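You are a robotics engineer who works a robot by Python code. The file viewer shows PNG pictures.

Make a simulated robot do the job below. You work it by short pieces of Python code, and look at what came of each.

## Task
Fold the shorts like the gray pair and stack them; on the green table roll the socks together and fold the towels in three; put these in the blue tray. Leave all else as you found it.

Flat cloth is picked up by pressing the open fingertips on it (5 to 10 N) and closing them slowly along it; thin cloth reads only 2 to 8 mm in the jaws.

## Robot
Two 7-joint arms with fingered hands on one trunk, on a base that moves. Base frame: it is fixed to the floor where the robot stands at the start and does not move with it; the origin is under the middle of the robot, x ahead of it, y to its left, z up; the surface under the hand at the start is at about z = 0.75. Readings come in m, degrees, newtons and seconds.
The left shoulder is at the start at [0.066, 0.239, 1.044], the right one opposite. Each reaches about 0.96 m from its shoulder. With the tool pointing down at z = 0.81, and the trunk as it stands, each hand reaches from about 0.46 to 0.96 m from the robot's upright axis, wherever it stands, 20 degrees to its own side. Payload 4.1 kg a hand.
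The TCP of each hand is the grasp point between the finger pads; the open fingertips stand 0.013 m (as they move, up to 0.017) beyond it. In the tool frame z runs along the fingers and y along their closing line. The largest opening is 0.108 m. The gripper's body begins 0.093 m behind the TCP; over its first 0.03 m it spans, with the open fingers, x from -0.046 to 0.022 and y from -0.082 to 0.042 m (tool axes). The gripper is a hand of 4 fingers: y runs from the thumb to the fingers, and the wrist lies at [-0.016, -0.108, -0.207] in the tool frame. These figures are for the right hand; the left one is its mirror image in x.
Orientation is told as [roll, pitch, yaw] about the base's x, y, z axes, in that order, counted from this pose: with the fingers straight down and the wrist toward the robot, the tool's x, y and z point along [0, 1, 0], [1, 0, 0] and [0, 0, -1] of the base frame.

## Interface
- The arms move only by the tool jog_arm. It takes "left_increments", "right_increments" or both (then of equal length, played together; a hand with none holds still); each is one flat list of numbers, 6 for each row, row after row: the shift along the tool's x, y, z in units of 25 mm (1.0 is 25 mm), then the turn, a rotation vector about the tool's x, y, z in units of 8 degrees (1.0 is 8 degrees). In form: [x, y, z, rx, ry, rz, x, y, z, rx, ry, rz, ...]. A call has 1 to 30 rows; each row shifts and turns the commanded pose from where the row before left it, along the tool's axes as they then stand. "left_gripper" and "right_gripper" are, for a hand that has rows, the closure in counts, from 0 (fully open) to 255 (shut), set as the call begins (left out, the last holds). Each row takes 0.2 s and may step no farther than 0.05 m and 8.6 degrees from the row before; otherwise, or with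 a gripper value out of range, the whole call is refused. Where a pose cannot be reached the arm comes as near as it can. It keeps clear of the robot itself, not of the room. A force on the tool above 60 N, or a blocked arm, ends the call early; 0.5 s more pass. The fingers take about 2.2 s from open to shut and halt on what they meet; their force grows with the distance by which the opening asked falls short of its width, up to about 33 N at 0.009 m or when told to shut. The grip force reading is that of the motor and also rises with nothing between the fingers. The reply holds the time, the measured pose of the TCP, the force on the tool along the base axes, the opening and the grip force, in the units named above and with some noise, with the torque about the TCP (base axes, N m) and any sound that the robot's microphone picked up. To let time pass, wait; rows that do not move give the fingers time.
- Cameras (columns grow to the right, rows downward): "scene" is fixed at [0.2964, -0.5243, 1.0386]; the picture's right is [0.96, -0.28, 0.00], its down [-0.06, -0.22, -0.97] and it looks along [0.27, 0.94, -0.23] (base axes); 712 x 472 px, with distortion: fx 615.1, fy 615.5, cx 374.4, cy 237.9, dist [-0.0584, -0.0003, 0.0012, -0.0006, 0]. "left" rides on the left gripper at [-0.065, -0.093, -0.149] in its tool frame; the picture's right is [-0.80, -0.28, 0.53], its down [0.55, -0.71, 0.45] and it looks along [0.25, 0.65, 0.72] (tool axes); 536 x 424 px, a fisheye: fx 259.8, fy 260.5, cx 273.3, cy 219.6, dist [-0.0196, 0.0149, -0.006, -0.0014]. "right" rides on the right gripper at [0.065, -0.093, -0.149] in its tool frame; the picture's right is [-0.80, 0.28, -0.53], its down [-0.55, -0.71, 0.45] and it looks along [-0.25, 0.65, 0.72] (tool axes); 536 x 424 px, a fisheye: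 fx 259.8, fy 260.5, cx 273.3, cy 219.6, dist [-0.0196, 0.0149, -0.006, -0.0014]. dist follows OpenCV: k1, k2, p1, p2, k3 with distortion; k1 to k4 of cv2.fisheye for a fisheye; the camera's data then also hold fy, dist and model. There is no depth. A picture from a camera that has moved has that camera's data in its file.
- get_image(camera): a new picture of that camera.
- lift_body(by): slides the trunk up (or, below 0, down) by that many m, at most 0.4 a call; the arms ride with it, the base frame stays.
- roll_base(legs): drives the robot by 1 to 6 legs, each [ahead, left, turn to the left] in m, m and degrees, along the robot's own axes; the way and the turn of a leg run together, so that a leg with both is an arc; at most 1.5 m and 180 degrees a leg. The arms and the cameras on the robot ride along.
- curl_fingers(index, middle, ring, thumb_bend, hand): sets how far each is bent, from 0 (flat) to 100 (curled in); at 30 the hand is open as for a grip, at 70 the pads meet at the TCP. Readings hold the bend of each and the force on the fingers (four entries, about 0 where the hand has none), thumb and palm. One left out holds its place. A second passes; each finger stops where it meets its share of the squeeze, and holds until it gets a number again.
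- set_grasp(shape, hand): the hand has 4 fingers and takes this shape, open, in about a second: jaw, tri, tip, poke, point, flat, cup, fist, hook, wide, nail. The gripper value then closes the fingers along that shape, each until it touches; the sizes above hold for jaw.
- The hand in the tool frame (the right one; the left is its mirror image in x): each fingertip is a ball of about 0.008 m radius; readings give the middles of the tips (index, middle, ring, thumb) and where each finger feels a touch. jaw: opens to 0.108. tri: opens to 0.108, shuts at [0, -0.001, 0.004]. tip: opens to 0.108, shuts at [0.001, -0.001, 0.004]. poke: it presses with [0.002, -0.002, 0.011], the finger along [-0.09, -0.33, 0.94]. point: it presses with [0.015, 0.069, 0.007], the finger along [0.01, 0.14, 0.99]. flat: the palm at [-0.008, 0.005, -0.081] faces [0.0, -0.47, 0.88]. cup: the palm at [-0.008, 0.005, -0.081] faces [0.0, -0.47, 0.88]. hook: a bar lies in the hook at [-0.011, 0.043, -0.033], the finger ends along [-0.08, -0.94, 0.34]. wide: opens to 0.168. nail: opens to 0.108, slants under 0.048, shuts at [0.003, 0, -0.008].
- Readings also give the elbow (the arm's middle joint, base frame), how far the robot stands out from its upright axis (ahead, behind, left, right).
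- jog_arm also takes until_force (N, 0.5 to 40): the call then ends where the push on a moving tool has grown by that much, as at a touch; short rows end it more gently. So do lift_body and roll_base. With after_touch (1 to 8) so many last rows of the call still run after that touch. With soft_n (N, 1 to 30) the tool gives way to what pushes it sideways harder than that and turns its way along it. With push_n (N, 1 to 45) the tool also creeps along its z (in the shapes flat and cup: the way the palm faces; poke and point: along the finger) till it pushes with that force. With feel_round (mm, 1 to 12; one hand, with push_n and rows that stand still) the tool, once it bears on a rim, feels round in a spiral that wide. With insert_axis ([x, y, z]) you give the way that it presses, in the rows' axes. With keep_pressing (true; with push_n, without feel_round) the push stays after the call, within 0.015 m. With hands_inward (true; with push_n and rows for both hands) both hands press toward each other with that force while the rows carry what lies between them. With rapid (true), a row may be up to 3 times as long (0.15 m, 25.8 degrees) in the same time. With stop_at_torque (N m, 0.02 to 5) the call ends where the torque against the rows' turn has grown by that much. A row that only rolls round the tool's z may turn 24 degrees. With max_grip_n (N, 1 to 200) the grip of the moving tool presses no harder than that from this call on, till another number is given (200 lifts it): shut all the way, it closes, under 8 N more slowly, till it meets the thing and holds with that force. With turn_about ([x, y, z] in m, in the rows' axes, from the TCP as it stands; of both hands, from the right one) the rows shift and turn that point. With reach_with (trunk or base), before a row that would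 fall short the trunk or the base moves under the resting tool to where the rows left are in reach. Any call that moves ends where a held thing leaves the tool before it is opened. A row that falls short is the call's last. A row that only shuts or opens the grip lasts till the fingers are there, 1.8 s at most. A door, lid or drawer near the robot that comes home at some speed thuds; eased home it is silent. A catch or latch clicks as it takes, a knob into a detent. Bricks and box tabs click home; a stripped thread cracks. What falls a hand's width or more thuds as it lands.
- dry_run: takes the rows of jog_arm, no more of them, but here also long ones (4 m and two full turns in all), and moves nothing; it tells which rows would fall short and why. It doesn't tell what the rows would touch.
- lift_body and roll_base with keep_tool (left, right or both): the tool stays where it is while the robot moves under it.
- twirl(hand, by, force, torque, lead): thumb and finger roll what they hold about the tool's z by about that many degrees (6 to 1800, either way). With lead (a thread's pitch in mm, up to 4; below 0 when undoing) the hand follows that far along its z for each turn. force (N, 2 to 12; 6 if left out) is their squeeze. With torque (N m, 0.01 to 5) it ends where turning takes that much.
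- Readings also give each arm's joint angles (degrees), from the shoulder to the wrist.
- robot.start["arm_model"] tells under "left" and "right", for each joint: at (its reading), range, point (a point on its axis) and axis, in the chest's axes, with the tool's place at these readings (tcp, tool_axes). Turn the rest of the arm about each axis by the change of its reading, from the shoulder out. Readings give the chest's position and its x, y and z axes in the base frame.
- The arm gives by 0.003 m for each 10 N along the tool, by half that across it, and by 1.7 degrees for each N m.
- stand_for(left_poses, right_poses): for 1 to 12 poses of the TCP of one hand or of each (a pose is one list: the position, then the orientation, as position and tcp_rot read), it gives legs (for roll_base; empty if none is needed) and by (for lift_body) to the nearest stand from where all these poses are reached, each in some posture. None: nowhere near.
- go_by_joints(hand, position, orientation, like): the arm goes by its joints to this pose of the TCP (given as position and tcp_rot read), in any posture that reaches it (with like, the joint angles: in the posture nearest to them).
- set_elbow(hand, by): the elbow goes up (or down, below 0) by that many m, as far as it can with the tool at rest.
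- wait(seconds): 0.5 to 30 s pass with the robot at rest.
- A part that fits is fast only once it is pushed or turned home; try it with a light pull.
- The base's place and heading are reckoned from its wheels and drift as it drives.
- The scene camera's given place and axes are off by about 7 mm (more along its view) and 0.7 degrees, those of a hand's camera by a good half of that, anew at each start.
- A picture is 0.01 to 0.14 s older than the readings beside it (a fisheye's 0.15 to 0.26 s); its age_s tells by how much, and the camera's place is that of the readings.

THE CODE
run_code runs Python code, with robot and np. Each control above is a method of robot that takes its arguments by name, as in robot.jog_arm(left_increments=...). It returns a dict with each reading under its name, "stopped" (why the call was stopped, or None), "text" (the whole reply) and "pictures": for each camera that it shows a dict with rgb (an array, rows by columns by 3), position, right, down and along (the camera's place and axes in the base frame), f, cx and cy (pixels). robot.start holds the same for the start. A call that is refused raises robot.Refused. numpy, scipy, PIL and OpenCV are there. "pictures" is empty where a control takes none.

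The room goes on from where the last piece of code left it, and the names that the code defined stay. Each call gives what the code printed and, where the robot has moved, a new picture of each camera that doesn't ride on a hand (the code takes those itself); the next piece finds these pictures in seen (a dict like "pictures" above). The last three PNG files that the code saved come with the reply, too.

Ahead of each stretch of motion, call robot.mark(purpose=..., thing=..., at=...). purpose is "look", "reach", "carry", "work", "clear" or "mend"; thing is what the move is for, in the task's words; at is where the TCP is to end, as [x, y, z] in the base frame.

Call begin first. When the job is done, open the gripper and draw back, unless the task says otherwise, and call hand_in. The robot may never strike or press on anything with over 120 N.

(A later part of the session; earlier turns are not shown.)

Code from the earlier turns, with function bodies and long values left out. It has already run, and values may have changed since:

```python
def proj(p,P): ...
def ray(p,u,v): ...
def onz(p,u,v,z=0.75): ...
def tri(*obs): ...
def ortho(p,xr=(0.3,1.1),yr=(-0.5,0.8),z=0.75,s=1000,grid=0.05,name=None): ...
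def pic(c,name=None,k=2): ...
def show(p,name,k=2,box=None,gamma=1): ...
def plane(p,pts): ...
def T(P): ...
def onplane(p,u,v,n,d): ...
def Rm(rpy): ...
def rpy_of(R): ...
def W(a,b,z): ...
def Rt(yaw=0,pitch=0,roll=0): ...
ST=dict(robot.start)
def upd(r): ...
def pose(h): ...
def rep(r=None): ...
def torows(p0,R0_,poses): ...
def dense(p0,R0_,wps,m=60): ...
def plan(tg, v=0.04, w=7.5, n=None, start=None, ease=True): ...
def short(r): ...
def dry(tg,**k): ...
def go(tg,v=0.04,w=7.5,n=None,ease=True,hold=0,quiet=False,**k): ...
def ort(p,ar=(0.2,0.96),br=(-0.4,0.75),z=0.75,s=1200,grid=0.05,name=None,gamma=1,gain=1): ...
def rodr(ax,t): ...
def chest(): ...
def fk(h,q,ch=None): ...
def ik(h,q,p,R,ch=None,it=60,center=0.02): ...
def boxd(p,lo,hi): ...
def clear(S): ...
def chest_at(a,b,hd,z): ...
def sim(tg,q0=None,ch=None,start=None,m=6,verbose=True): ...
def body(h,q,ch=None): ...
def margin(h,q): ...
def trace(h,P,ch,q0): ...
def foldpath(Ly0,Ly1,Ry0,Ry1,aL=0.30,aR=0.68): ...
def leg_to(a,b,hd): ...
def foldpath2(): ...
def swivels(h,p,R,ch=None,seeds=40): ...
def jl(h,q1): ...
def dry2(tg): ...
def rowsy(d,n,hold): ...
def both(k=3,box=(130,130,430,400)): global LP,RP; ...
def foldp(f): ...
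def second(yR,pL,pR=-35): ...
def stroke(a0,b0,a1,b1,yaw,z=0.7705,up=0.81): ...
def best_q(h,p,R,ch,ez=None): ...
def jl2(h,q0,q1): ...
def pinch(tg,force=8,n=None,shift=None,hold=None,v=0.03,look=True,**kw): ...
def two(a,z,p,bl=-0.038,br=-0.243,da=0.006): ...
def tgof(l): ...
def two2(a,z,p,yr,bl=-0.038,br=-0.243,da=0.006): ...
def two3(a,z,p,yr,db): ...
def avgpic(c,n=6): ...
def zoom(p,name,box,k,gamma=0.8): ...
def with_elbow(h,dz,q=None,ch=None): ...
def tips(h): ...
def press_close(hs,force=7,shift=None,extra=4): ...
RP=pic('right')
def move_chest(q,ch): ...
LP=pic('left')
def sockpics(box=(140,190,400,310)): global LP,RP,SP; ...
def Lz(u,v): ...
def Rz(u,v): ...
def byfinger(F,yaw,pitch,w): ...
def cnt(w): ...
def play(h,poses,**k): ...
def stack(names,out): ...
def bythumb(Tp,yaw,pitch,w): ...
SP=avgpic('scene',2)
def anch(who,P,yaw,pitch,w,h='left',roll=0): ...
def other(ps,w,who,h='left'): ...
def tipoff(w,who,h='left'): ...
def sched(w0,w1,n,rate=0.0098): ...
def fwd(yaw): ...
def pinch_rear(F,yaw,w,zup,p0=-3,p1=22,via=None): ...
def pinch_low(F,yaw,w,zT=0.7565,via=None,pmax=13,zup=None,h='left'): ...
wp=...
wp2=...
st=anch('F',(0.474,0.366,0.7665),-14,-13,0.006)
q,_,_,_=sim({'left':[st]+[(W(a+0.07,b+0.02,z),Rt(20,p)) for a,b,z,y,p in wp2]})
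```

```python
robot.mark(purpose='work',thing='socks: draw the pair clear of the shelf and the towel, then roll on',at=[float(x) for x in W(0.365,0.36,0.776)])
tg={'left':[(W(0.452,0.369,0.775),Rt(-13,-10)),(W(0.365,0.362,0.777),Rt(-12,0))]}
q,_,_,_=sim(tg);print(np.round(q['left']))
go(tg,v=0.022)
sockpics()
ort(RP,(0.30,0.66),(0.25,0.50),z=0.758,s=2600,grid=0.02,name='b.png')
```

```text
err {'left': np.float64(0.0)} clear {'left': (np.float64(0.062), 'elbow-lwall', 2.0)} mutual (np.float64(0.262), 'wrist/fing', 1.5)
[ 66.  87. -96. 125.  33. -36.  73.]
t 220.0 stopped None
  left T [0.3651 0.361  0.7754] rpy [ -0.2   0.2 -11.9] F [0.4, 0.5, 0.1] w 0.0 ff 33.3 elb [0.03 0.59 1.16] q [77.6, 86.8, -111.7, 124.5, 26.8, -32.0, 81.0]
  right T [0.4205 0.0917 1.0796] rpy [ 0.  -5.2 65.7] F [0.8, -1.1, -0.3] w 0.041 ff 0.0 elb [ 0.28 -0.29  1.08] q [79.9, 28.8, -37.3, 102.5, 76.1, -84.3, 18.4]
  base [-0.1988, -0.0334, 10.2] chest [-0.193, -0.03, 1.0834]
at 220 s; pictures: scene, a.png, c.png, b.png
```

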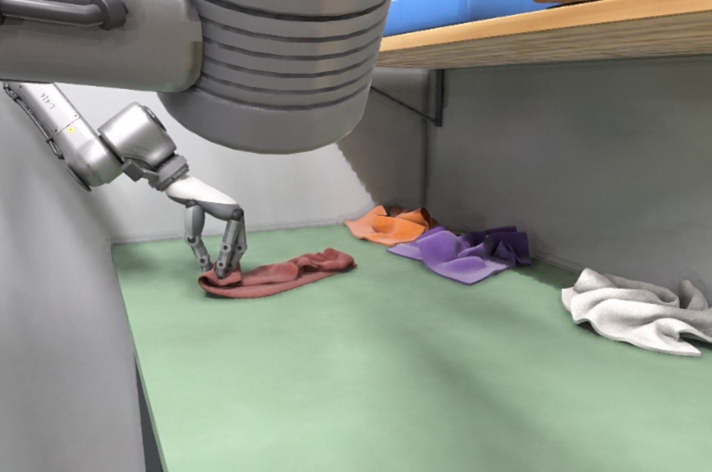

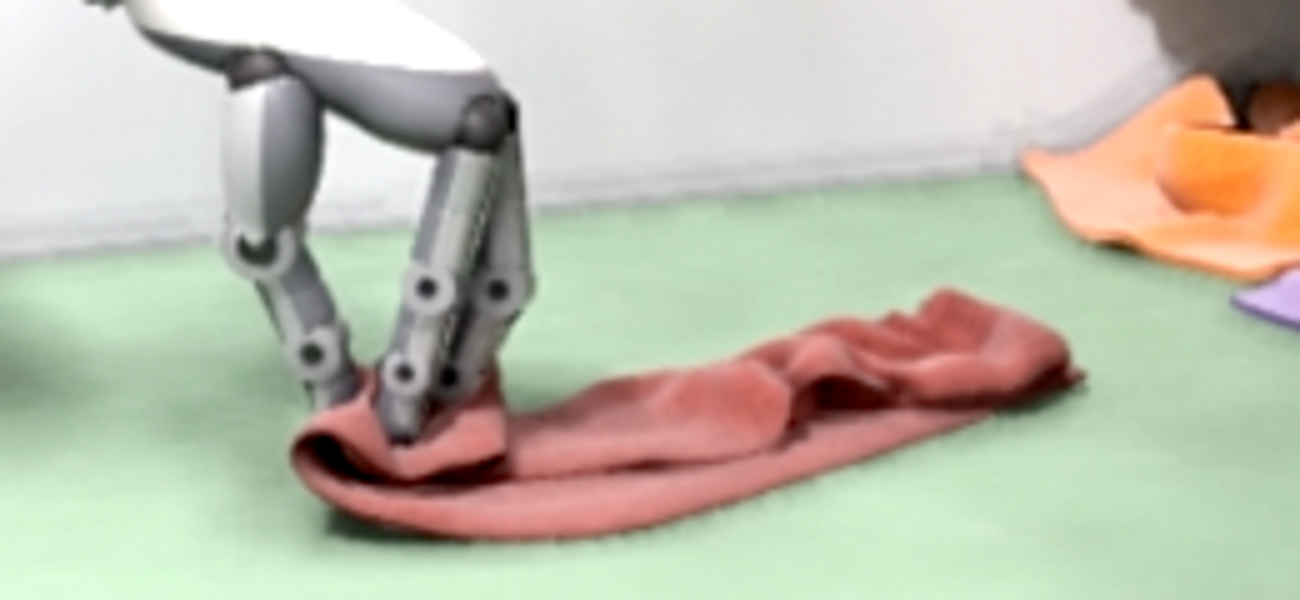

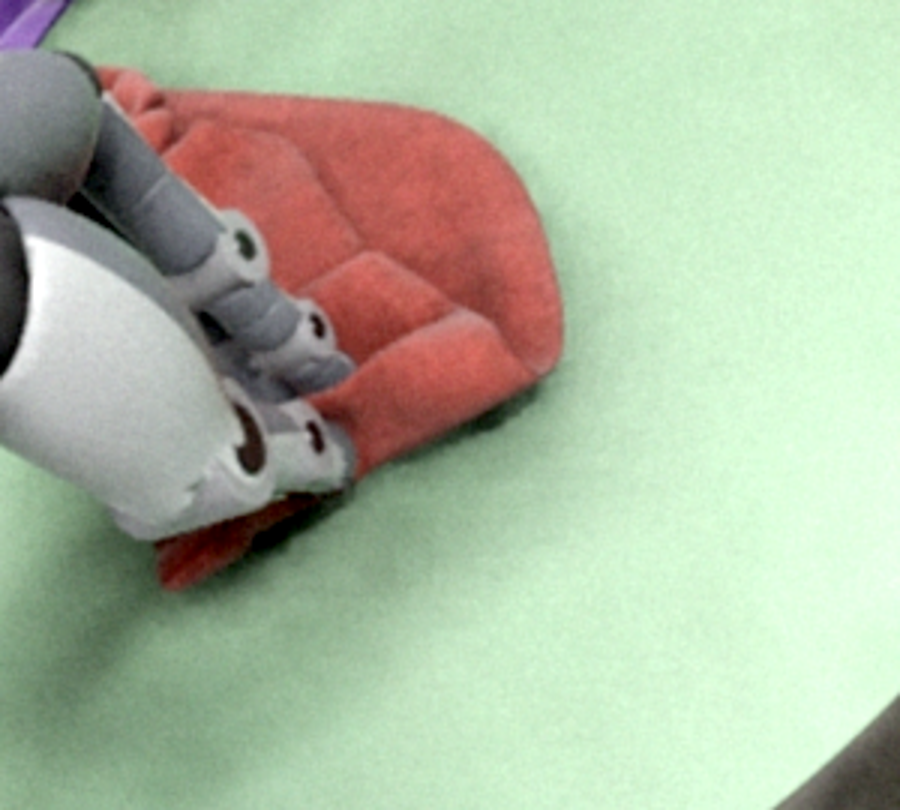

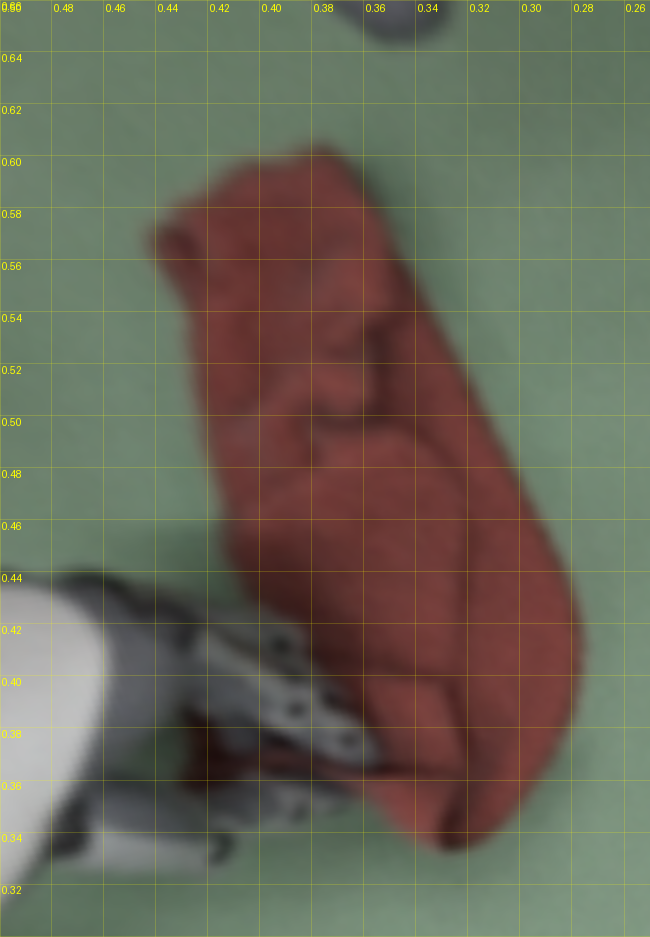

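```python
def flip(wp,rel,wopen=0.024,look=True):
    tg={'left':[(W(a,b,z),Rt(y,p)) for a,b,z,y,p in wp]}
    sim({'left':tg['left']+[(W(a,b,z),Rt(y,p)) for a,b,z,y,p in rel]})
    go(tg,v=0.018,w=7.5,quiet=True);print(np.round(tips('left'),4),ST['left_wrist_force'],ST['stopped'])
    if look: zoom(pic('scene'),'d.png',(140,190,400,310),5)
    play('left',[(W(a,b,z),Rt(y,p)) for a,b,z,y,p in rel],left_gripper=cnt(wopen));rep()
def relpath(a,b,z,y,p,y2):
    f=fwd(y)
    o=[(0.001,0.004,p-2),(0.007,0.010,p-6),(0.016,0.016,p-11),(0.024,0.025,p-17),(0.024,0.038,p-24),(0.014,0.048,p-31),(0.002,0.051,p-37),(-0.008,0.051,0)]
    return [(a+f[0]*d,b+f[1]*d,z+dz,y+(y2-y)*max(0,(i-3)/4),pp) for i,(d,dz,pp) in enumerate(o)]
robot.mark(purpose='work',thing='socks: roll another half turn',at=[float(x) for x in W(0.449,0.364,0.777)])
wp=[(0.373,0.361,0.793,-10,6),(0.392,0.361,0.808,-4,17),(0.419,0.362,0.809,5,30),(0.440,0.363,0.795,12,39),(0.448,0.364,0.777,15,42)]
flip(wp,relpath(0.448,0.364,0.777,15,42,10))
sockpics()
stack(['d.png','a.png'],'a.png')
```

```text
err {'left': np.float64(0.0)} clear {'left': (np.float64(0.037), 'palm-table', 5.0)} mutual (np.float64(0.16), 'cam/fing', 11.0)
[[0.4501 0.3523 0.7713]
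 [0.4439 0.3772 0.7737]
 [0.4392 0.3898 0.7781]
 [0.4387 0.3596 0.7812]] [-1.9, 0.5, 0.5] None
t 224.6 stopped None
  left T [0.4405 0.362  0.8273] rpy [0.  0.  9.9] F [-0.2, -0.7, 0.3] w 0.0254 ff 0.1 elb [0.09 0.55 1.2 ] q [93.9, 78.0, -119.1, 118.6, 40.1, -45.1, 96.6]
  right T [0.4207 0.0915 1.0795] rpy [ 0.  -5.2 65.7] F [-0.3, -1.0, 0.4] w 0.041 ff 0.0 elb [ 0.28 -0.29  1.08] q [79.9, 28.8, -37.3, 102.6, 76.1, -84.3, 18.5]
  base [-0.1988, -0.0334, 10.2] chest [-0.1925, -0.0302, 1.0841]
at 225 s; pictures: scene, b.png, c.png, a.png
```

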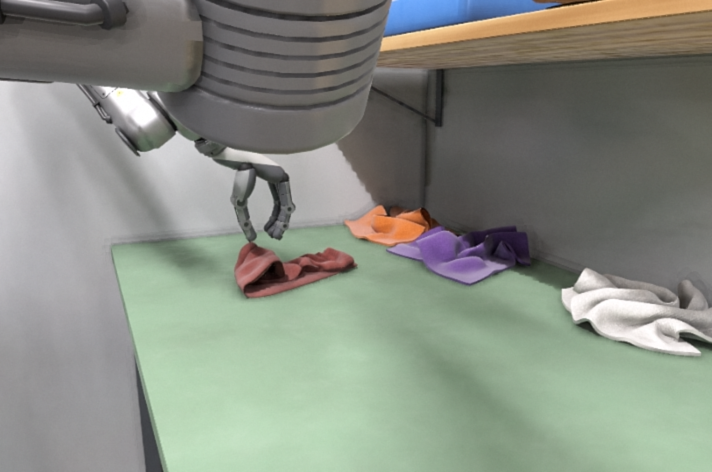

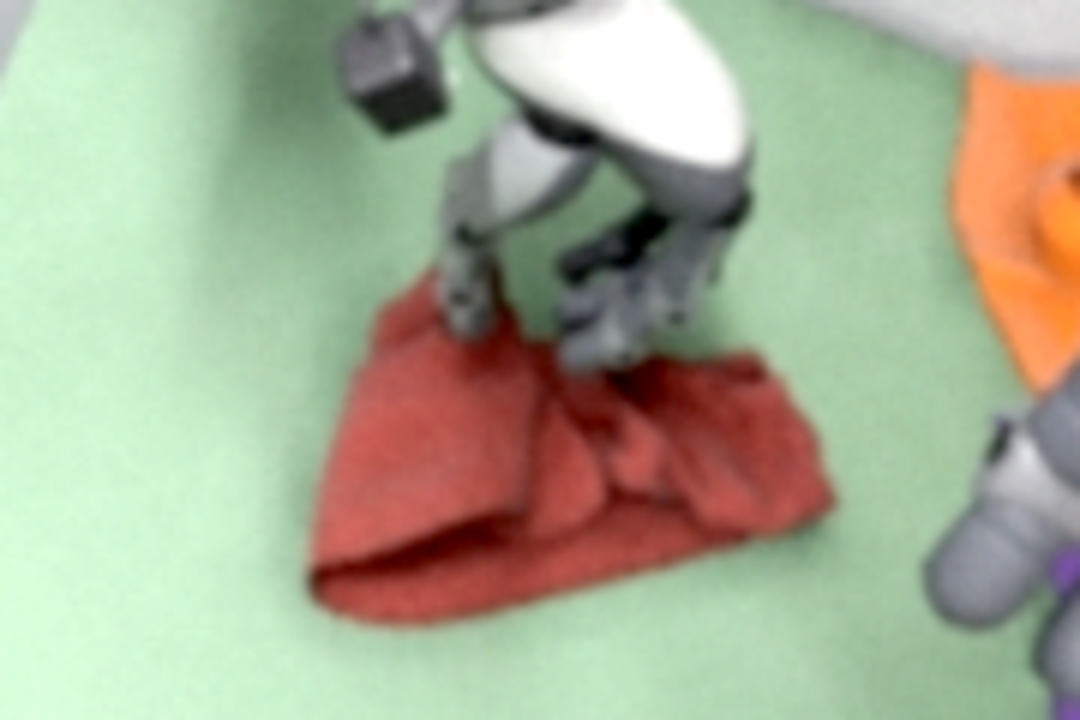

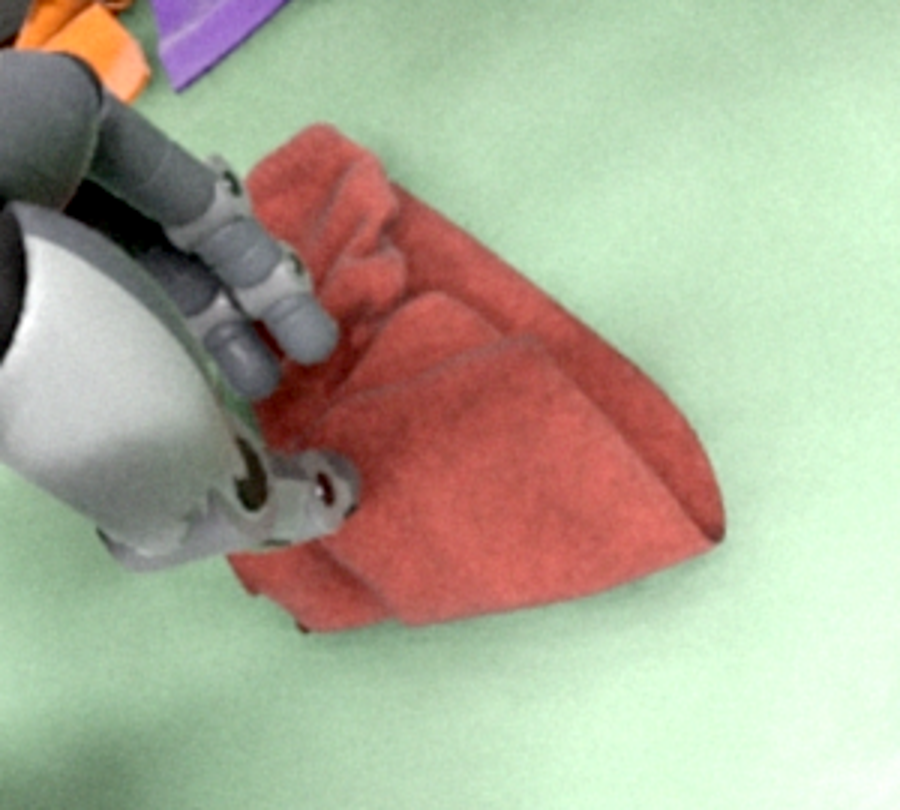

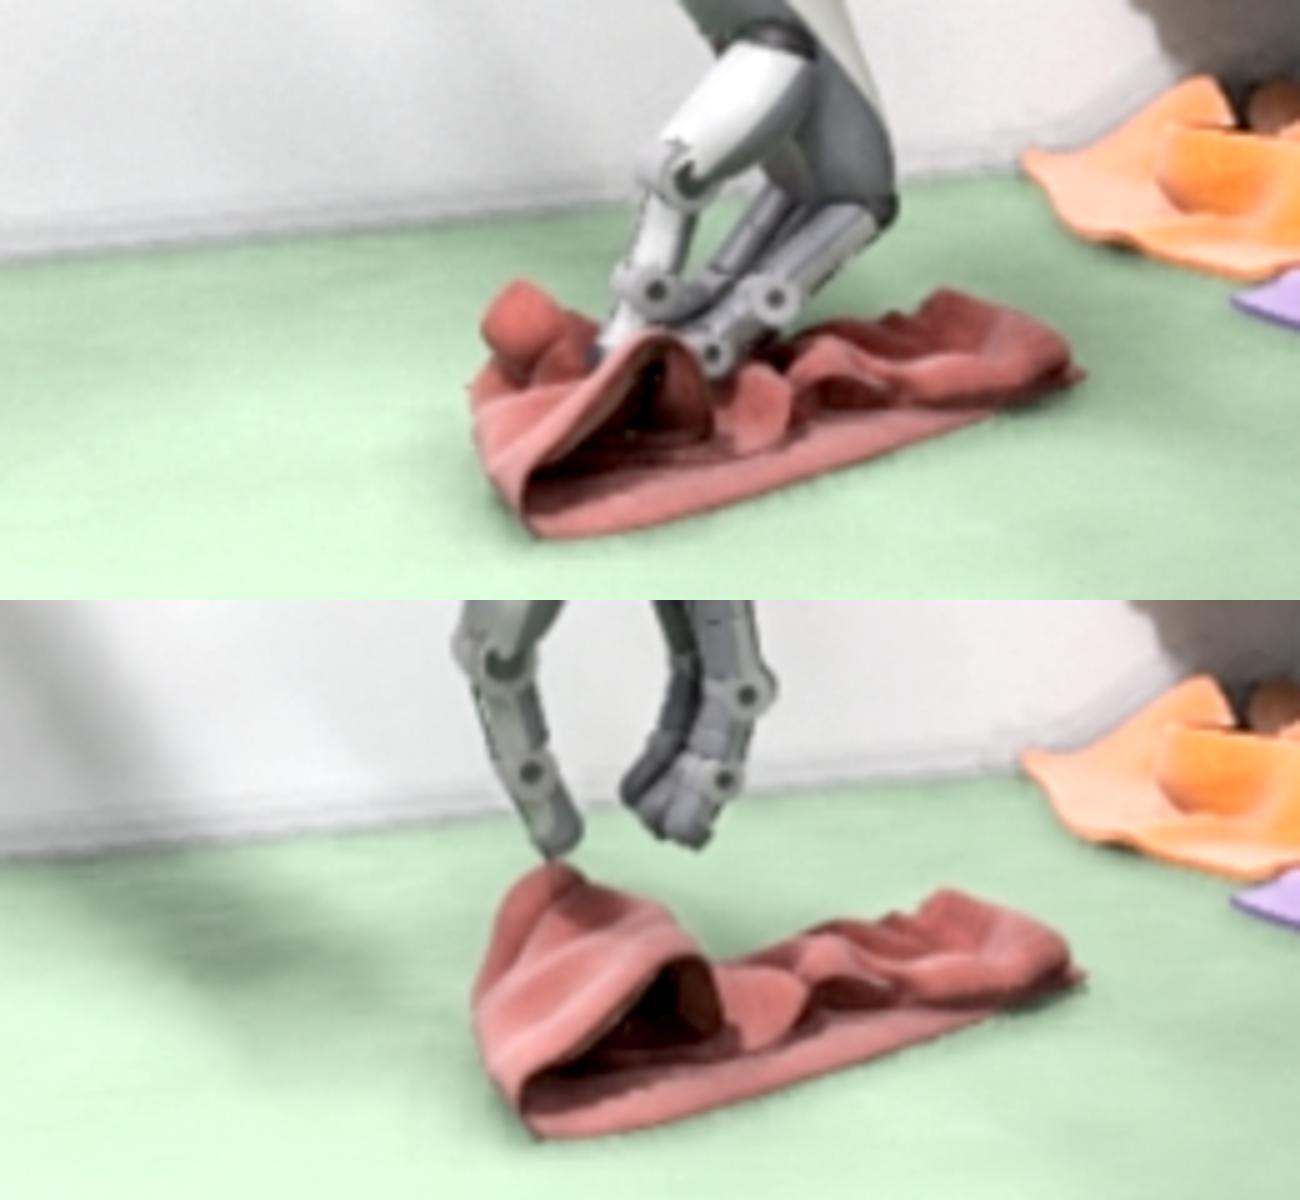

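```python
for nm,l,r_,s in [('rear right',(720,540),(313,580),(525,500)),('front right top',(535,342),(522,512),(690,355))]:
    X,e=tri((LP,*Lz(*l)),(RP,*Rz(*r_)),(SP,140+s[0]/5,190+s[1]/5));print(nm,np.round(T(X),3),e)
X,e=tri((RP,*Rz(440,265)),(SP,140+555/5,190+262/5));print('left top',np.round(T(X),3),e)
ort(LP,(0.36,0.62),(0.25,0.47),z=0.765,s=3500,grid=0.02,name='a.png')
ort(RP,(0.34,0.64),(0.25,0.50),z=0.765,s=2800,grid=0.02,name='b.png')
```

```text
rear right [0.396 0.284 0.761] [array([-0.6, -3.3]), array([1.1, 0.5]), array([-3.7,  0.6])]
front right top [0.458 0.311 0.791] [array([-0.5, -2.3]), array([ 0., -0.]), array([-1.2,  0.7])]
left top [0.427 0.393 0.805] [array([4.9, 2.3]), array([-7.6,  0.6])]
at 225 s; pictures: a.png, b.png
```

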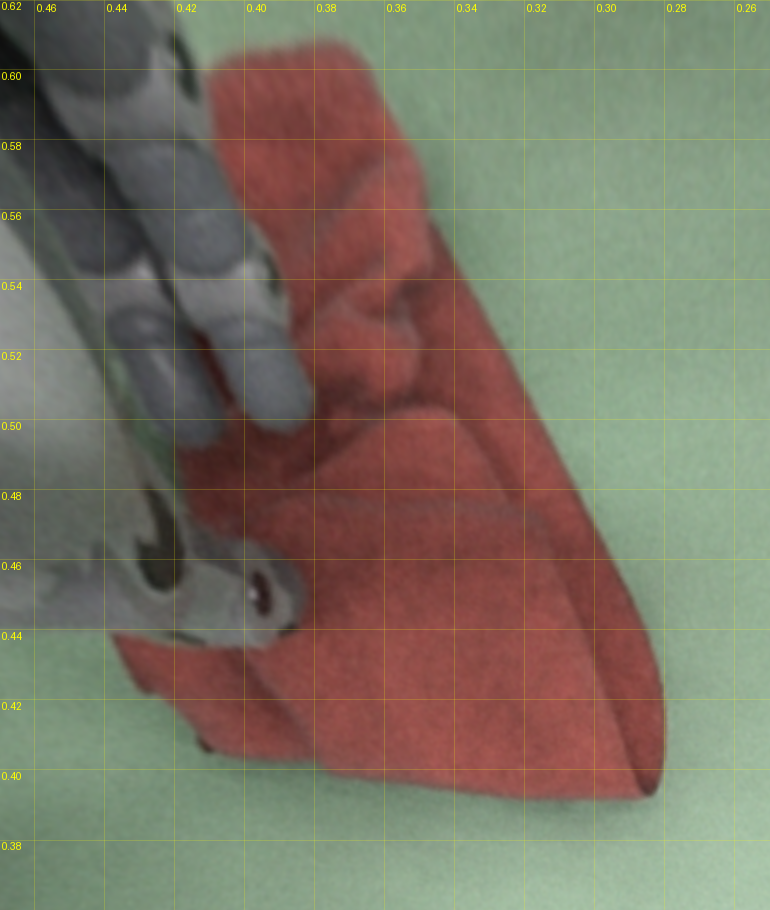

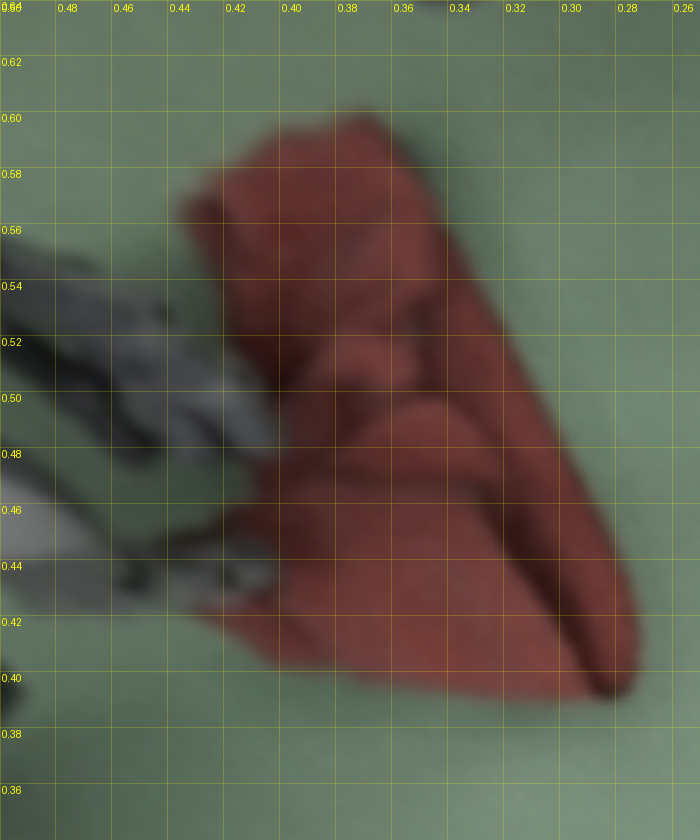

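```python
robot.mark(purpose='reach',thing='socks: rear of the roll',at=[float(x) for x in W(0.423,0.355,0.768)])
pinch_low((0.435,0.355,0.7665),0,0.051,zT=0.7598,zup=0.815)
sockpics()
```

```text
down [[0.4357, 0.3471, 0.7714], [0.4352, 0.3655, 0.7709], [0.4347, 0.3822, 0.7755], [0.3676, 0.3582, 0.7653]] [0.0, -1.7, 8.3] [0.0, 0.0, 0.0, 0.0, 0.1, 0.0]
t 229.1 stopped None
  left T [0.4239 0.3543 0.7704] rpy [  0.1 -13.4  -0.4] F [-1.8, 0.3, 15.0] w 0.0031 ff 33.2 elb [0.07 0.57 1.13] q [73.2, 80.1, -111.2, 117.3, 0.1, -40.6, 112.0]
  right T [0.4196 0.0913 1.0802] rpy [ 0.  -5.2 65.7] F [0.4, -2.4, 0.6] w 0.041 ff 0.1 elb [ 0.28 -0.29  1.08] q [79.9, 28.7, -37.3, 102.3, 76.1, -84.3, 18.3]
  base [-0.1988, -0.0334, 10.2] chest [-0.1945, -0.0312, 1.0835]
[[0.4361 0.3466 0.7679]
 [0.4357 0.3644 0.7701]
 [0.4241 0.3809 0.7726]
 [0.419  0.3533 0.7669]]
at 229 s; pictures: scene, a.png, b.png, c.png
```

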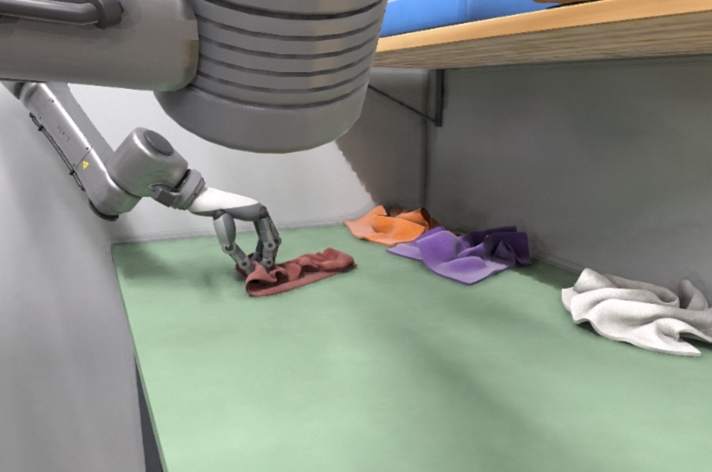

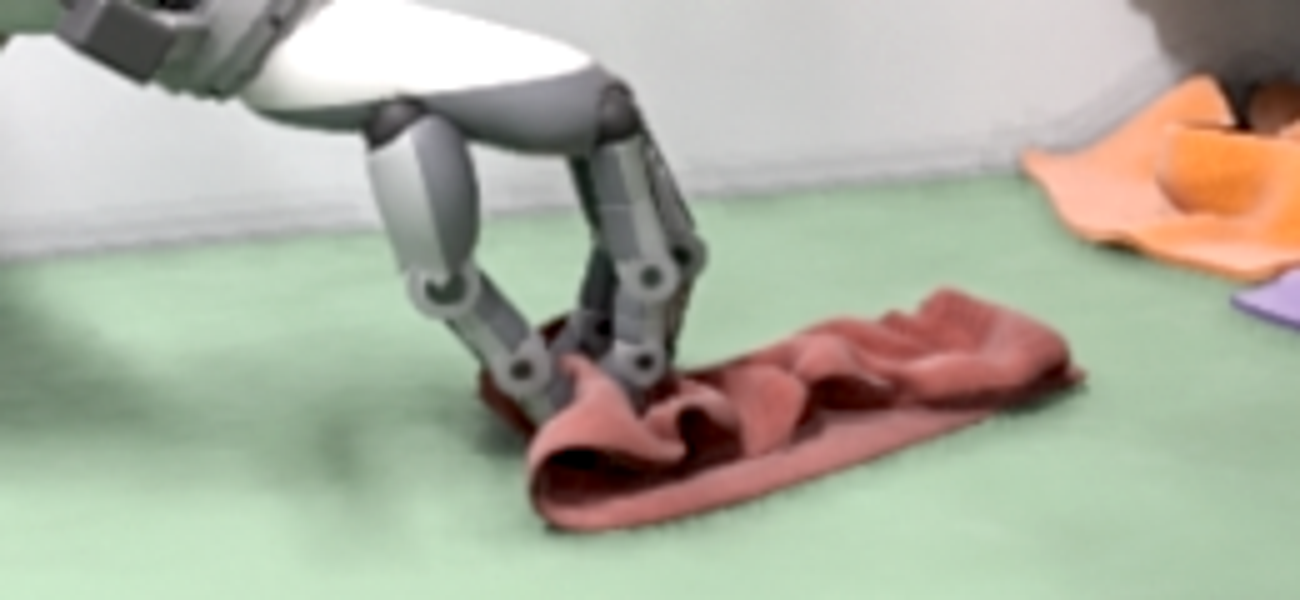

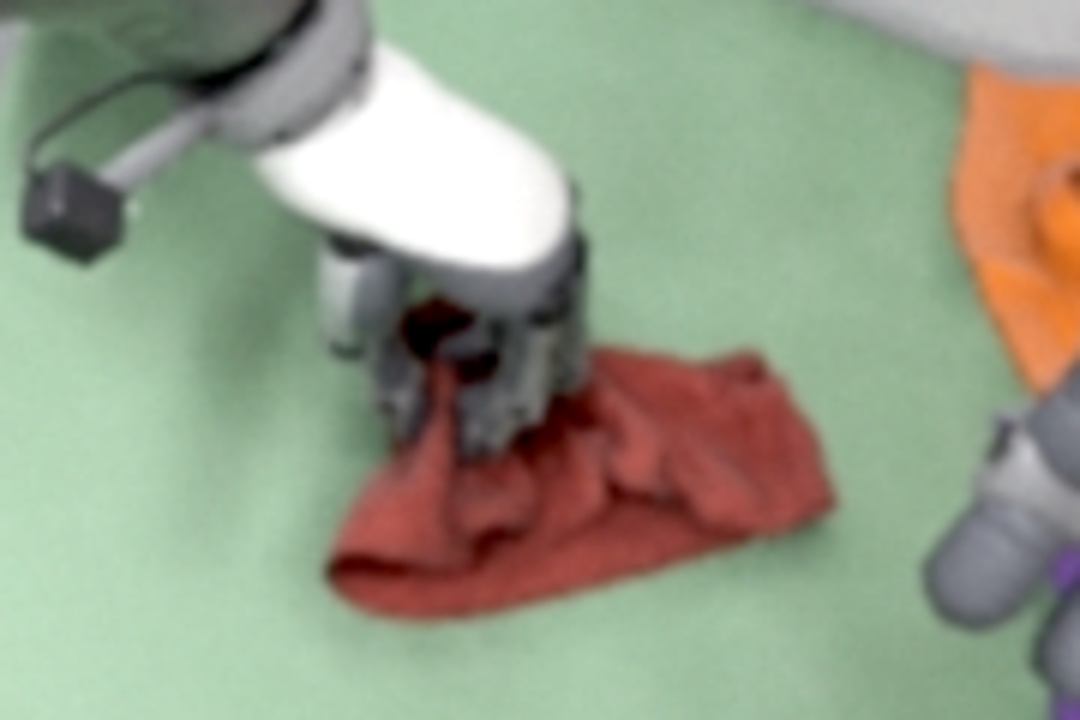

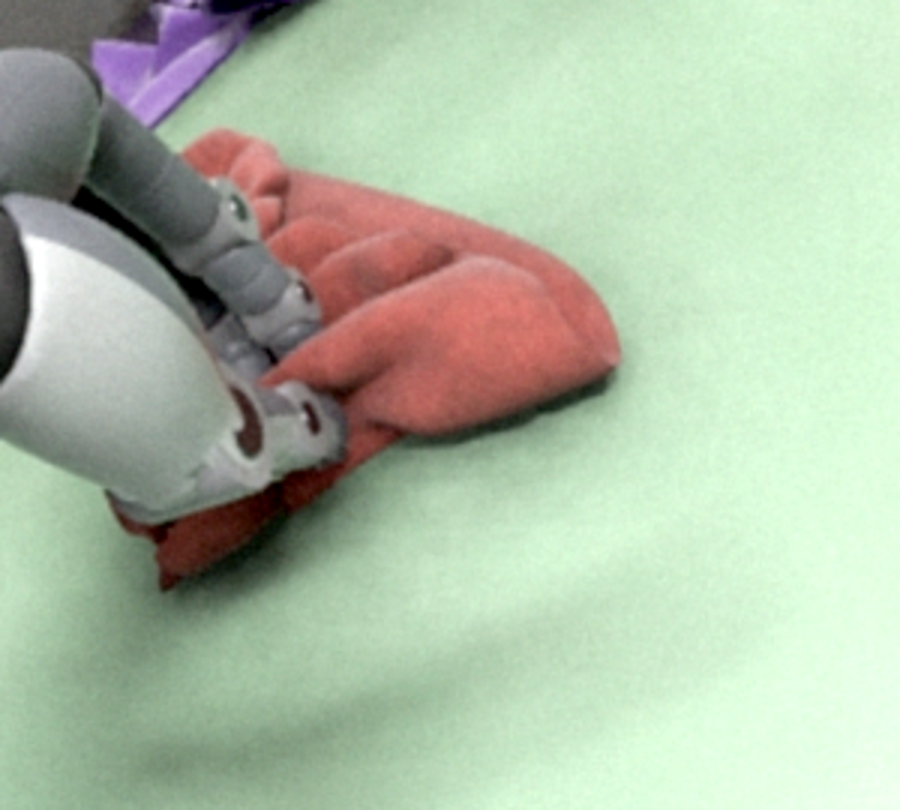

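```python
robot.mark(purpose='work',thing='socks: roll another half turn',at=[float(x) for x in W(0.508,0.378,0.78)])
wp=[(0.430,0.356,0.796,2,0),(0.450,0.361,0.813,8,14),(0.478,0.369,0.815,15,27),(0.500,0.376,0.802,20,36),(0.509,0.379,0.785,22,39)]
rel=relpath(0.509,0.379,0.781,22,39,15)
rel=[(a,b,z+0.004*(i>=4),y,p) for i,(a,b,z,y,p) in enumerate(rel)]
q,err,worst,mut=sim({'left':[(W(a,b,z),Rt(y,p)) for a,b,z,y,p in wp+rel]})
if err['left']<0.003 and worst['left'][0]>0.015:
    flip(wp,rel)
    sockpics()
    stack(['d.png','a.png'],'a.png')
```

```text
err {'left': np.float64(0.0)} clear {'left': (np.float64(0.039), 'wrist-shelf', 4.0)} mutual (np.float64(0.16), 'cam/fing', 12.8)
err {'left': np.float64(0.0)} clear {'left': (np.float64(0.039), 'wrist-shelf', 4.0)} mutual (np.float64(0.16), 'cam/fing', 12.8)
[[0.5175 0.3735 0.7672]
 [0.5097 0.3931 0.7688]
 [0.5011 0.4061 0.7795]
 [0.5035 0.376  0.7793]] [-1.8, -0.5, 1.2] None
t 234.2 stopped None
  left T [0.5006 0.3753 0.8358] rpy [ 0.3 -0.2 14.9] F [-0.6, 1.0, 1.1] w 0.025 ff 0.0 elb [0.13 0.51 1.21] q [97.9, 71.1, -122.1, 107.4, 48.8, -42.6, 95.7]
  right T [0.4206 0.0914 1.0796] rpy [ 0.  -5.2 65.7] F [-0.5, -2.1, 1.4] w 0.041 ff 0.1 elb [ 0.28 -0.29  1.08] q [80.1, 28.8, -37.2, 102.5, 76.2, -84.4, 18.5]
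  base [-0.1987, -0.0334, 10.2] chest [-0.1924, -0.0303, 1.0824]
at 234 s; pictures: scene, b.png, c.png, a.png
```

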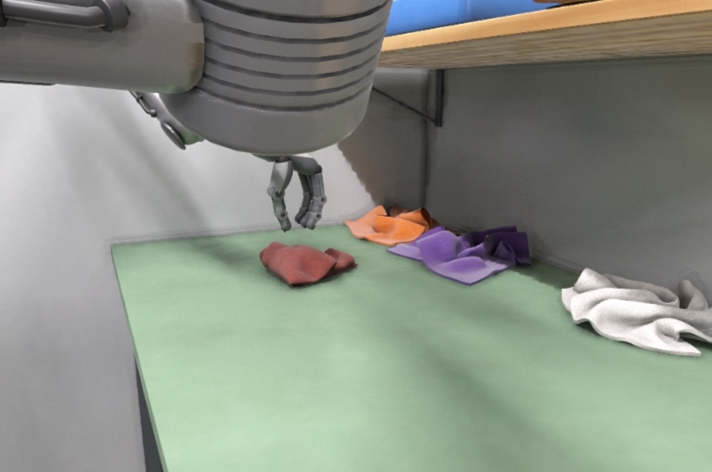

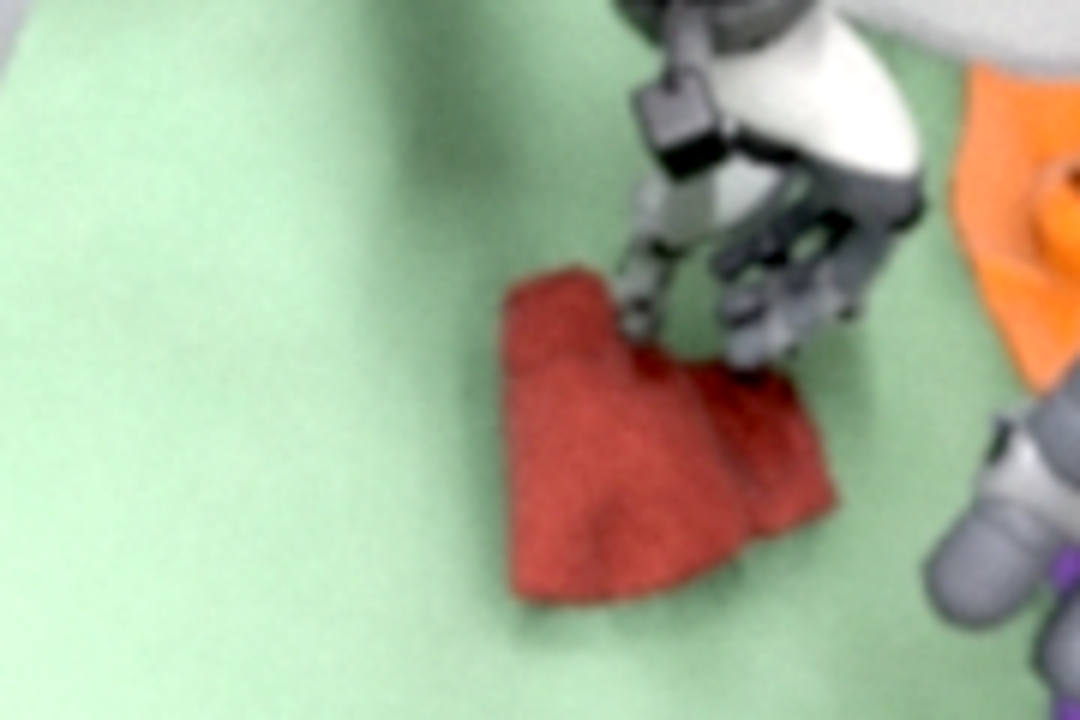

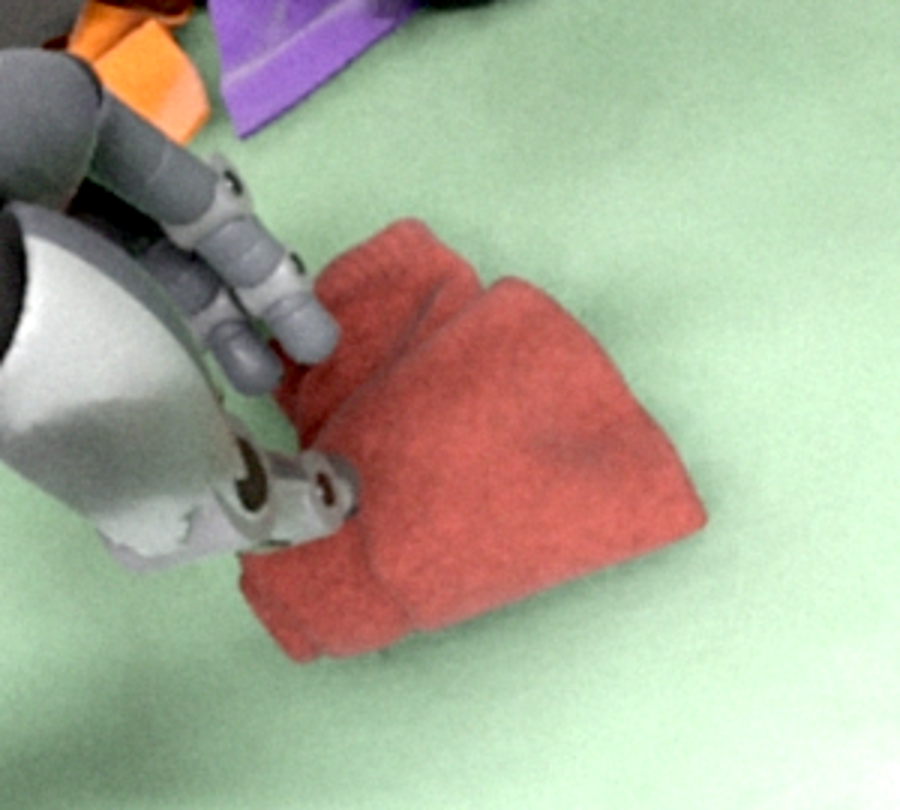

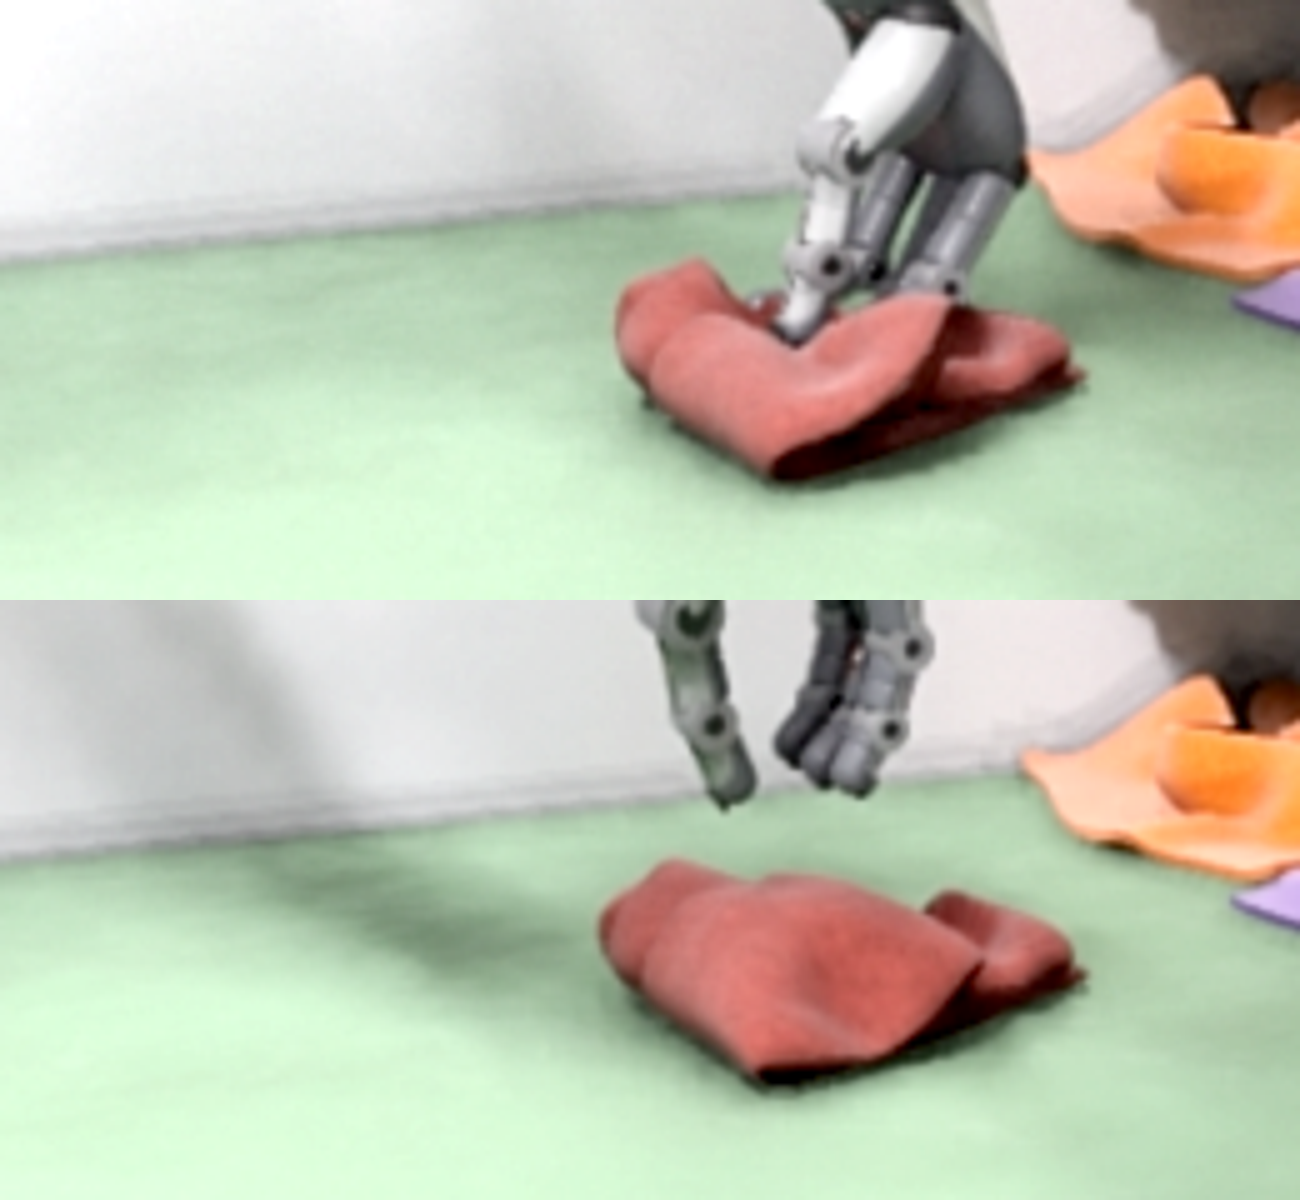

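```python
for nm,l,r_,s in [('rear right',(706,518),(517,597),(760,475)),('front right',(512,278),(748,535),(980,360)),('cuff',(412,220),(835,503),(1083,375))]:
    X,e=tri((LP,*Lz(*l)),(RP,*Rz(*r_)),(SP,140+s[0]/5,190+s[1]/5));print(nm,np.round(T(X),3),e)
X,e=tri((RP,*Rz(580,268)),(SP,140+672/5,190+260/5));print('left top',np.round(T(X),3),e)
X,e=tri((RP,*Rz(505,298)),(SP,140+602/5,190+325/5),(LP,*Lz(300,658)));print('left rear',np.round(T(X),3),e)
ort(LP,(0.40,0.66),(0.25,0.47),z=0.772,s=3500,grid=0.02,name='a.png')
ort(RP,(0.40,0.66),(0.25,0.50),z=0.772,s=2800,grid=0.02,name='b.png')
```

```text
rear right [0.472 0.297 0.755] [array([-0.9, -1.6]), array([1.1, 1. ]), array([-3. ,  0.3])]
front right [0.56  0.336 0.771] [array([-1. ,  0.2]), array([1.6, 1.1]), array([-2.5,  0.5])]
cuff [0.614 0.376 0.75 ] [array([-1.4,  1.3]), array([1.6, 1.6]), array([-2.3,  0.1])]
left top [0.481 0.425 0.793] [array([2.6, 1.1]), array([-3.9,  0.7])]
left rear [0.455 0.419 0.774] [array([ 1.8, -0.5]), array([-3.7,  0.7]), array([ 2.9, -2.4])]
at 234 s; pictures: a.png, b.png
```

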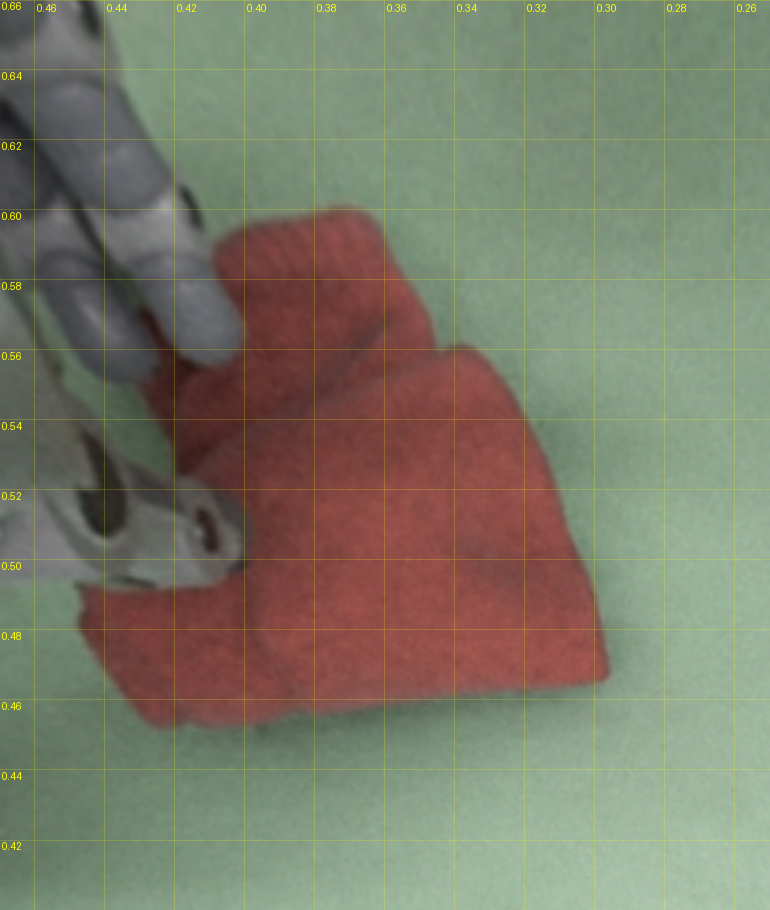

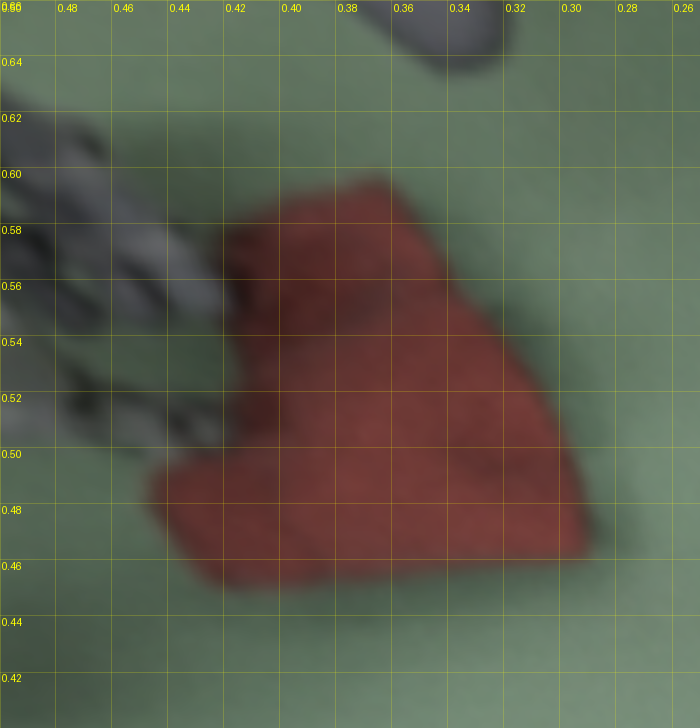

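```python
robot.mark(purpose='reach',thing='socks: rear of the roll',at=[float(x) for x in W(0.486,0.366,0.768)])
q,_,_,_=sim({'left':[anch('F',(0.498,0.369,0.82),9,-10,0.052),anch('F',(0.498,0.369,0.77),9,-20,0.006),(W(0.35,0.40,0.778),Rt(12,0)),(W(0.43,0.43,0.785),Rt(22,40))]},verbose=2)
pinch_low((0.499,0.369,0.7705),9,0.052,zT=0.7592,zup=0.818,pmax=20)
sockpics()
```

```text
0 {'left': ([96, 72, -119, 107, 49, -44, 94], [0.13, 0.52, 1.2])}
1 {'left': ([76, 78, -102, 116, 24, -49, 100], [0.09, 0.56, 1.14])}
2 {'left': ([58, 73, -90, 109, 2, -50, 107], [0.08, 0.56, 1.06])}
3 {'left': ([59, 89, -90, 129, 29, -53, 94], [0.01, 0.6, 1.12])}
4 {'left': ([75, 67, -86, 81, 99, -74, 48], [0.15, 0.52, 1.11])}
err {'left': np.float64(0.0001)} clear {'left': (np.float64(0.048), 'palm-table', 4.0)} mutual (np.float64(0.157), 'cam/fing', 0.0)
down [[0.5014, 0.3606, 0.7728], [0.4991, 0.3795, 0.7729], [0.4947, 0.3975, 0.7765], [0.4322, 0.3624, 0.7623]] [0.2, -0.1, 5.9] [0.0, 0.0, 0.1, 0.1, 0.1, 0.0]
t 238.8 stopped None
  left T [0.488  0.3669 0.7717] rpy [  0.1 -20.    8.8] F [-0.3, 1.4, 9.8] w 0.0062 ff 33.0 elb [0.11 0.55 1.12] q [74.5, 73.1, -111.8, 108.7, -1.2, -48.0, 121.2]
  right T [0.4201 0.0914 1.0799] rpy [ 0.  -5.2 65.7] F [-0.7, -1.6, 1.5] w 0.041 ff 0.1 elb [ 0.28 -0.29  1.08] q [80.0, 28.7, -37.3, 102.5, 76.2, -84.3, 18.4]
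  base [-0.1988, -0.0334, 10.2] chest [-0.1934, -0.0307, 1.083]
[[0.5013 0.3591 0.7706]
 [0.4996 0.378  0.7718]
 [0.4907 0.3953 0.7724]
 [0.4768 0.3658 0.7645]]
at 240 s; pictures: scene, a.png, b.png, c.png
```

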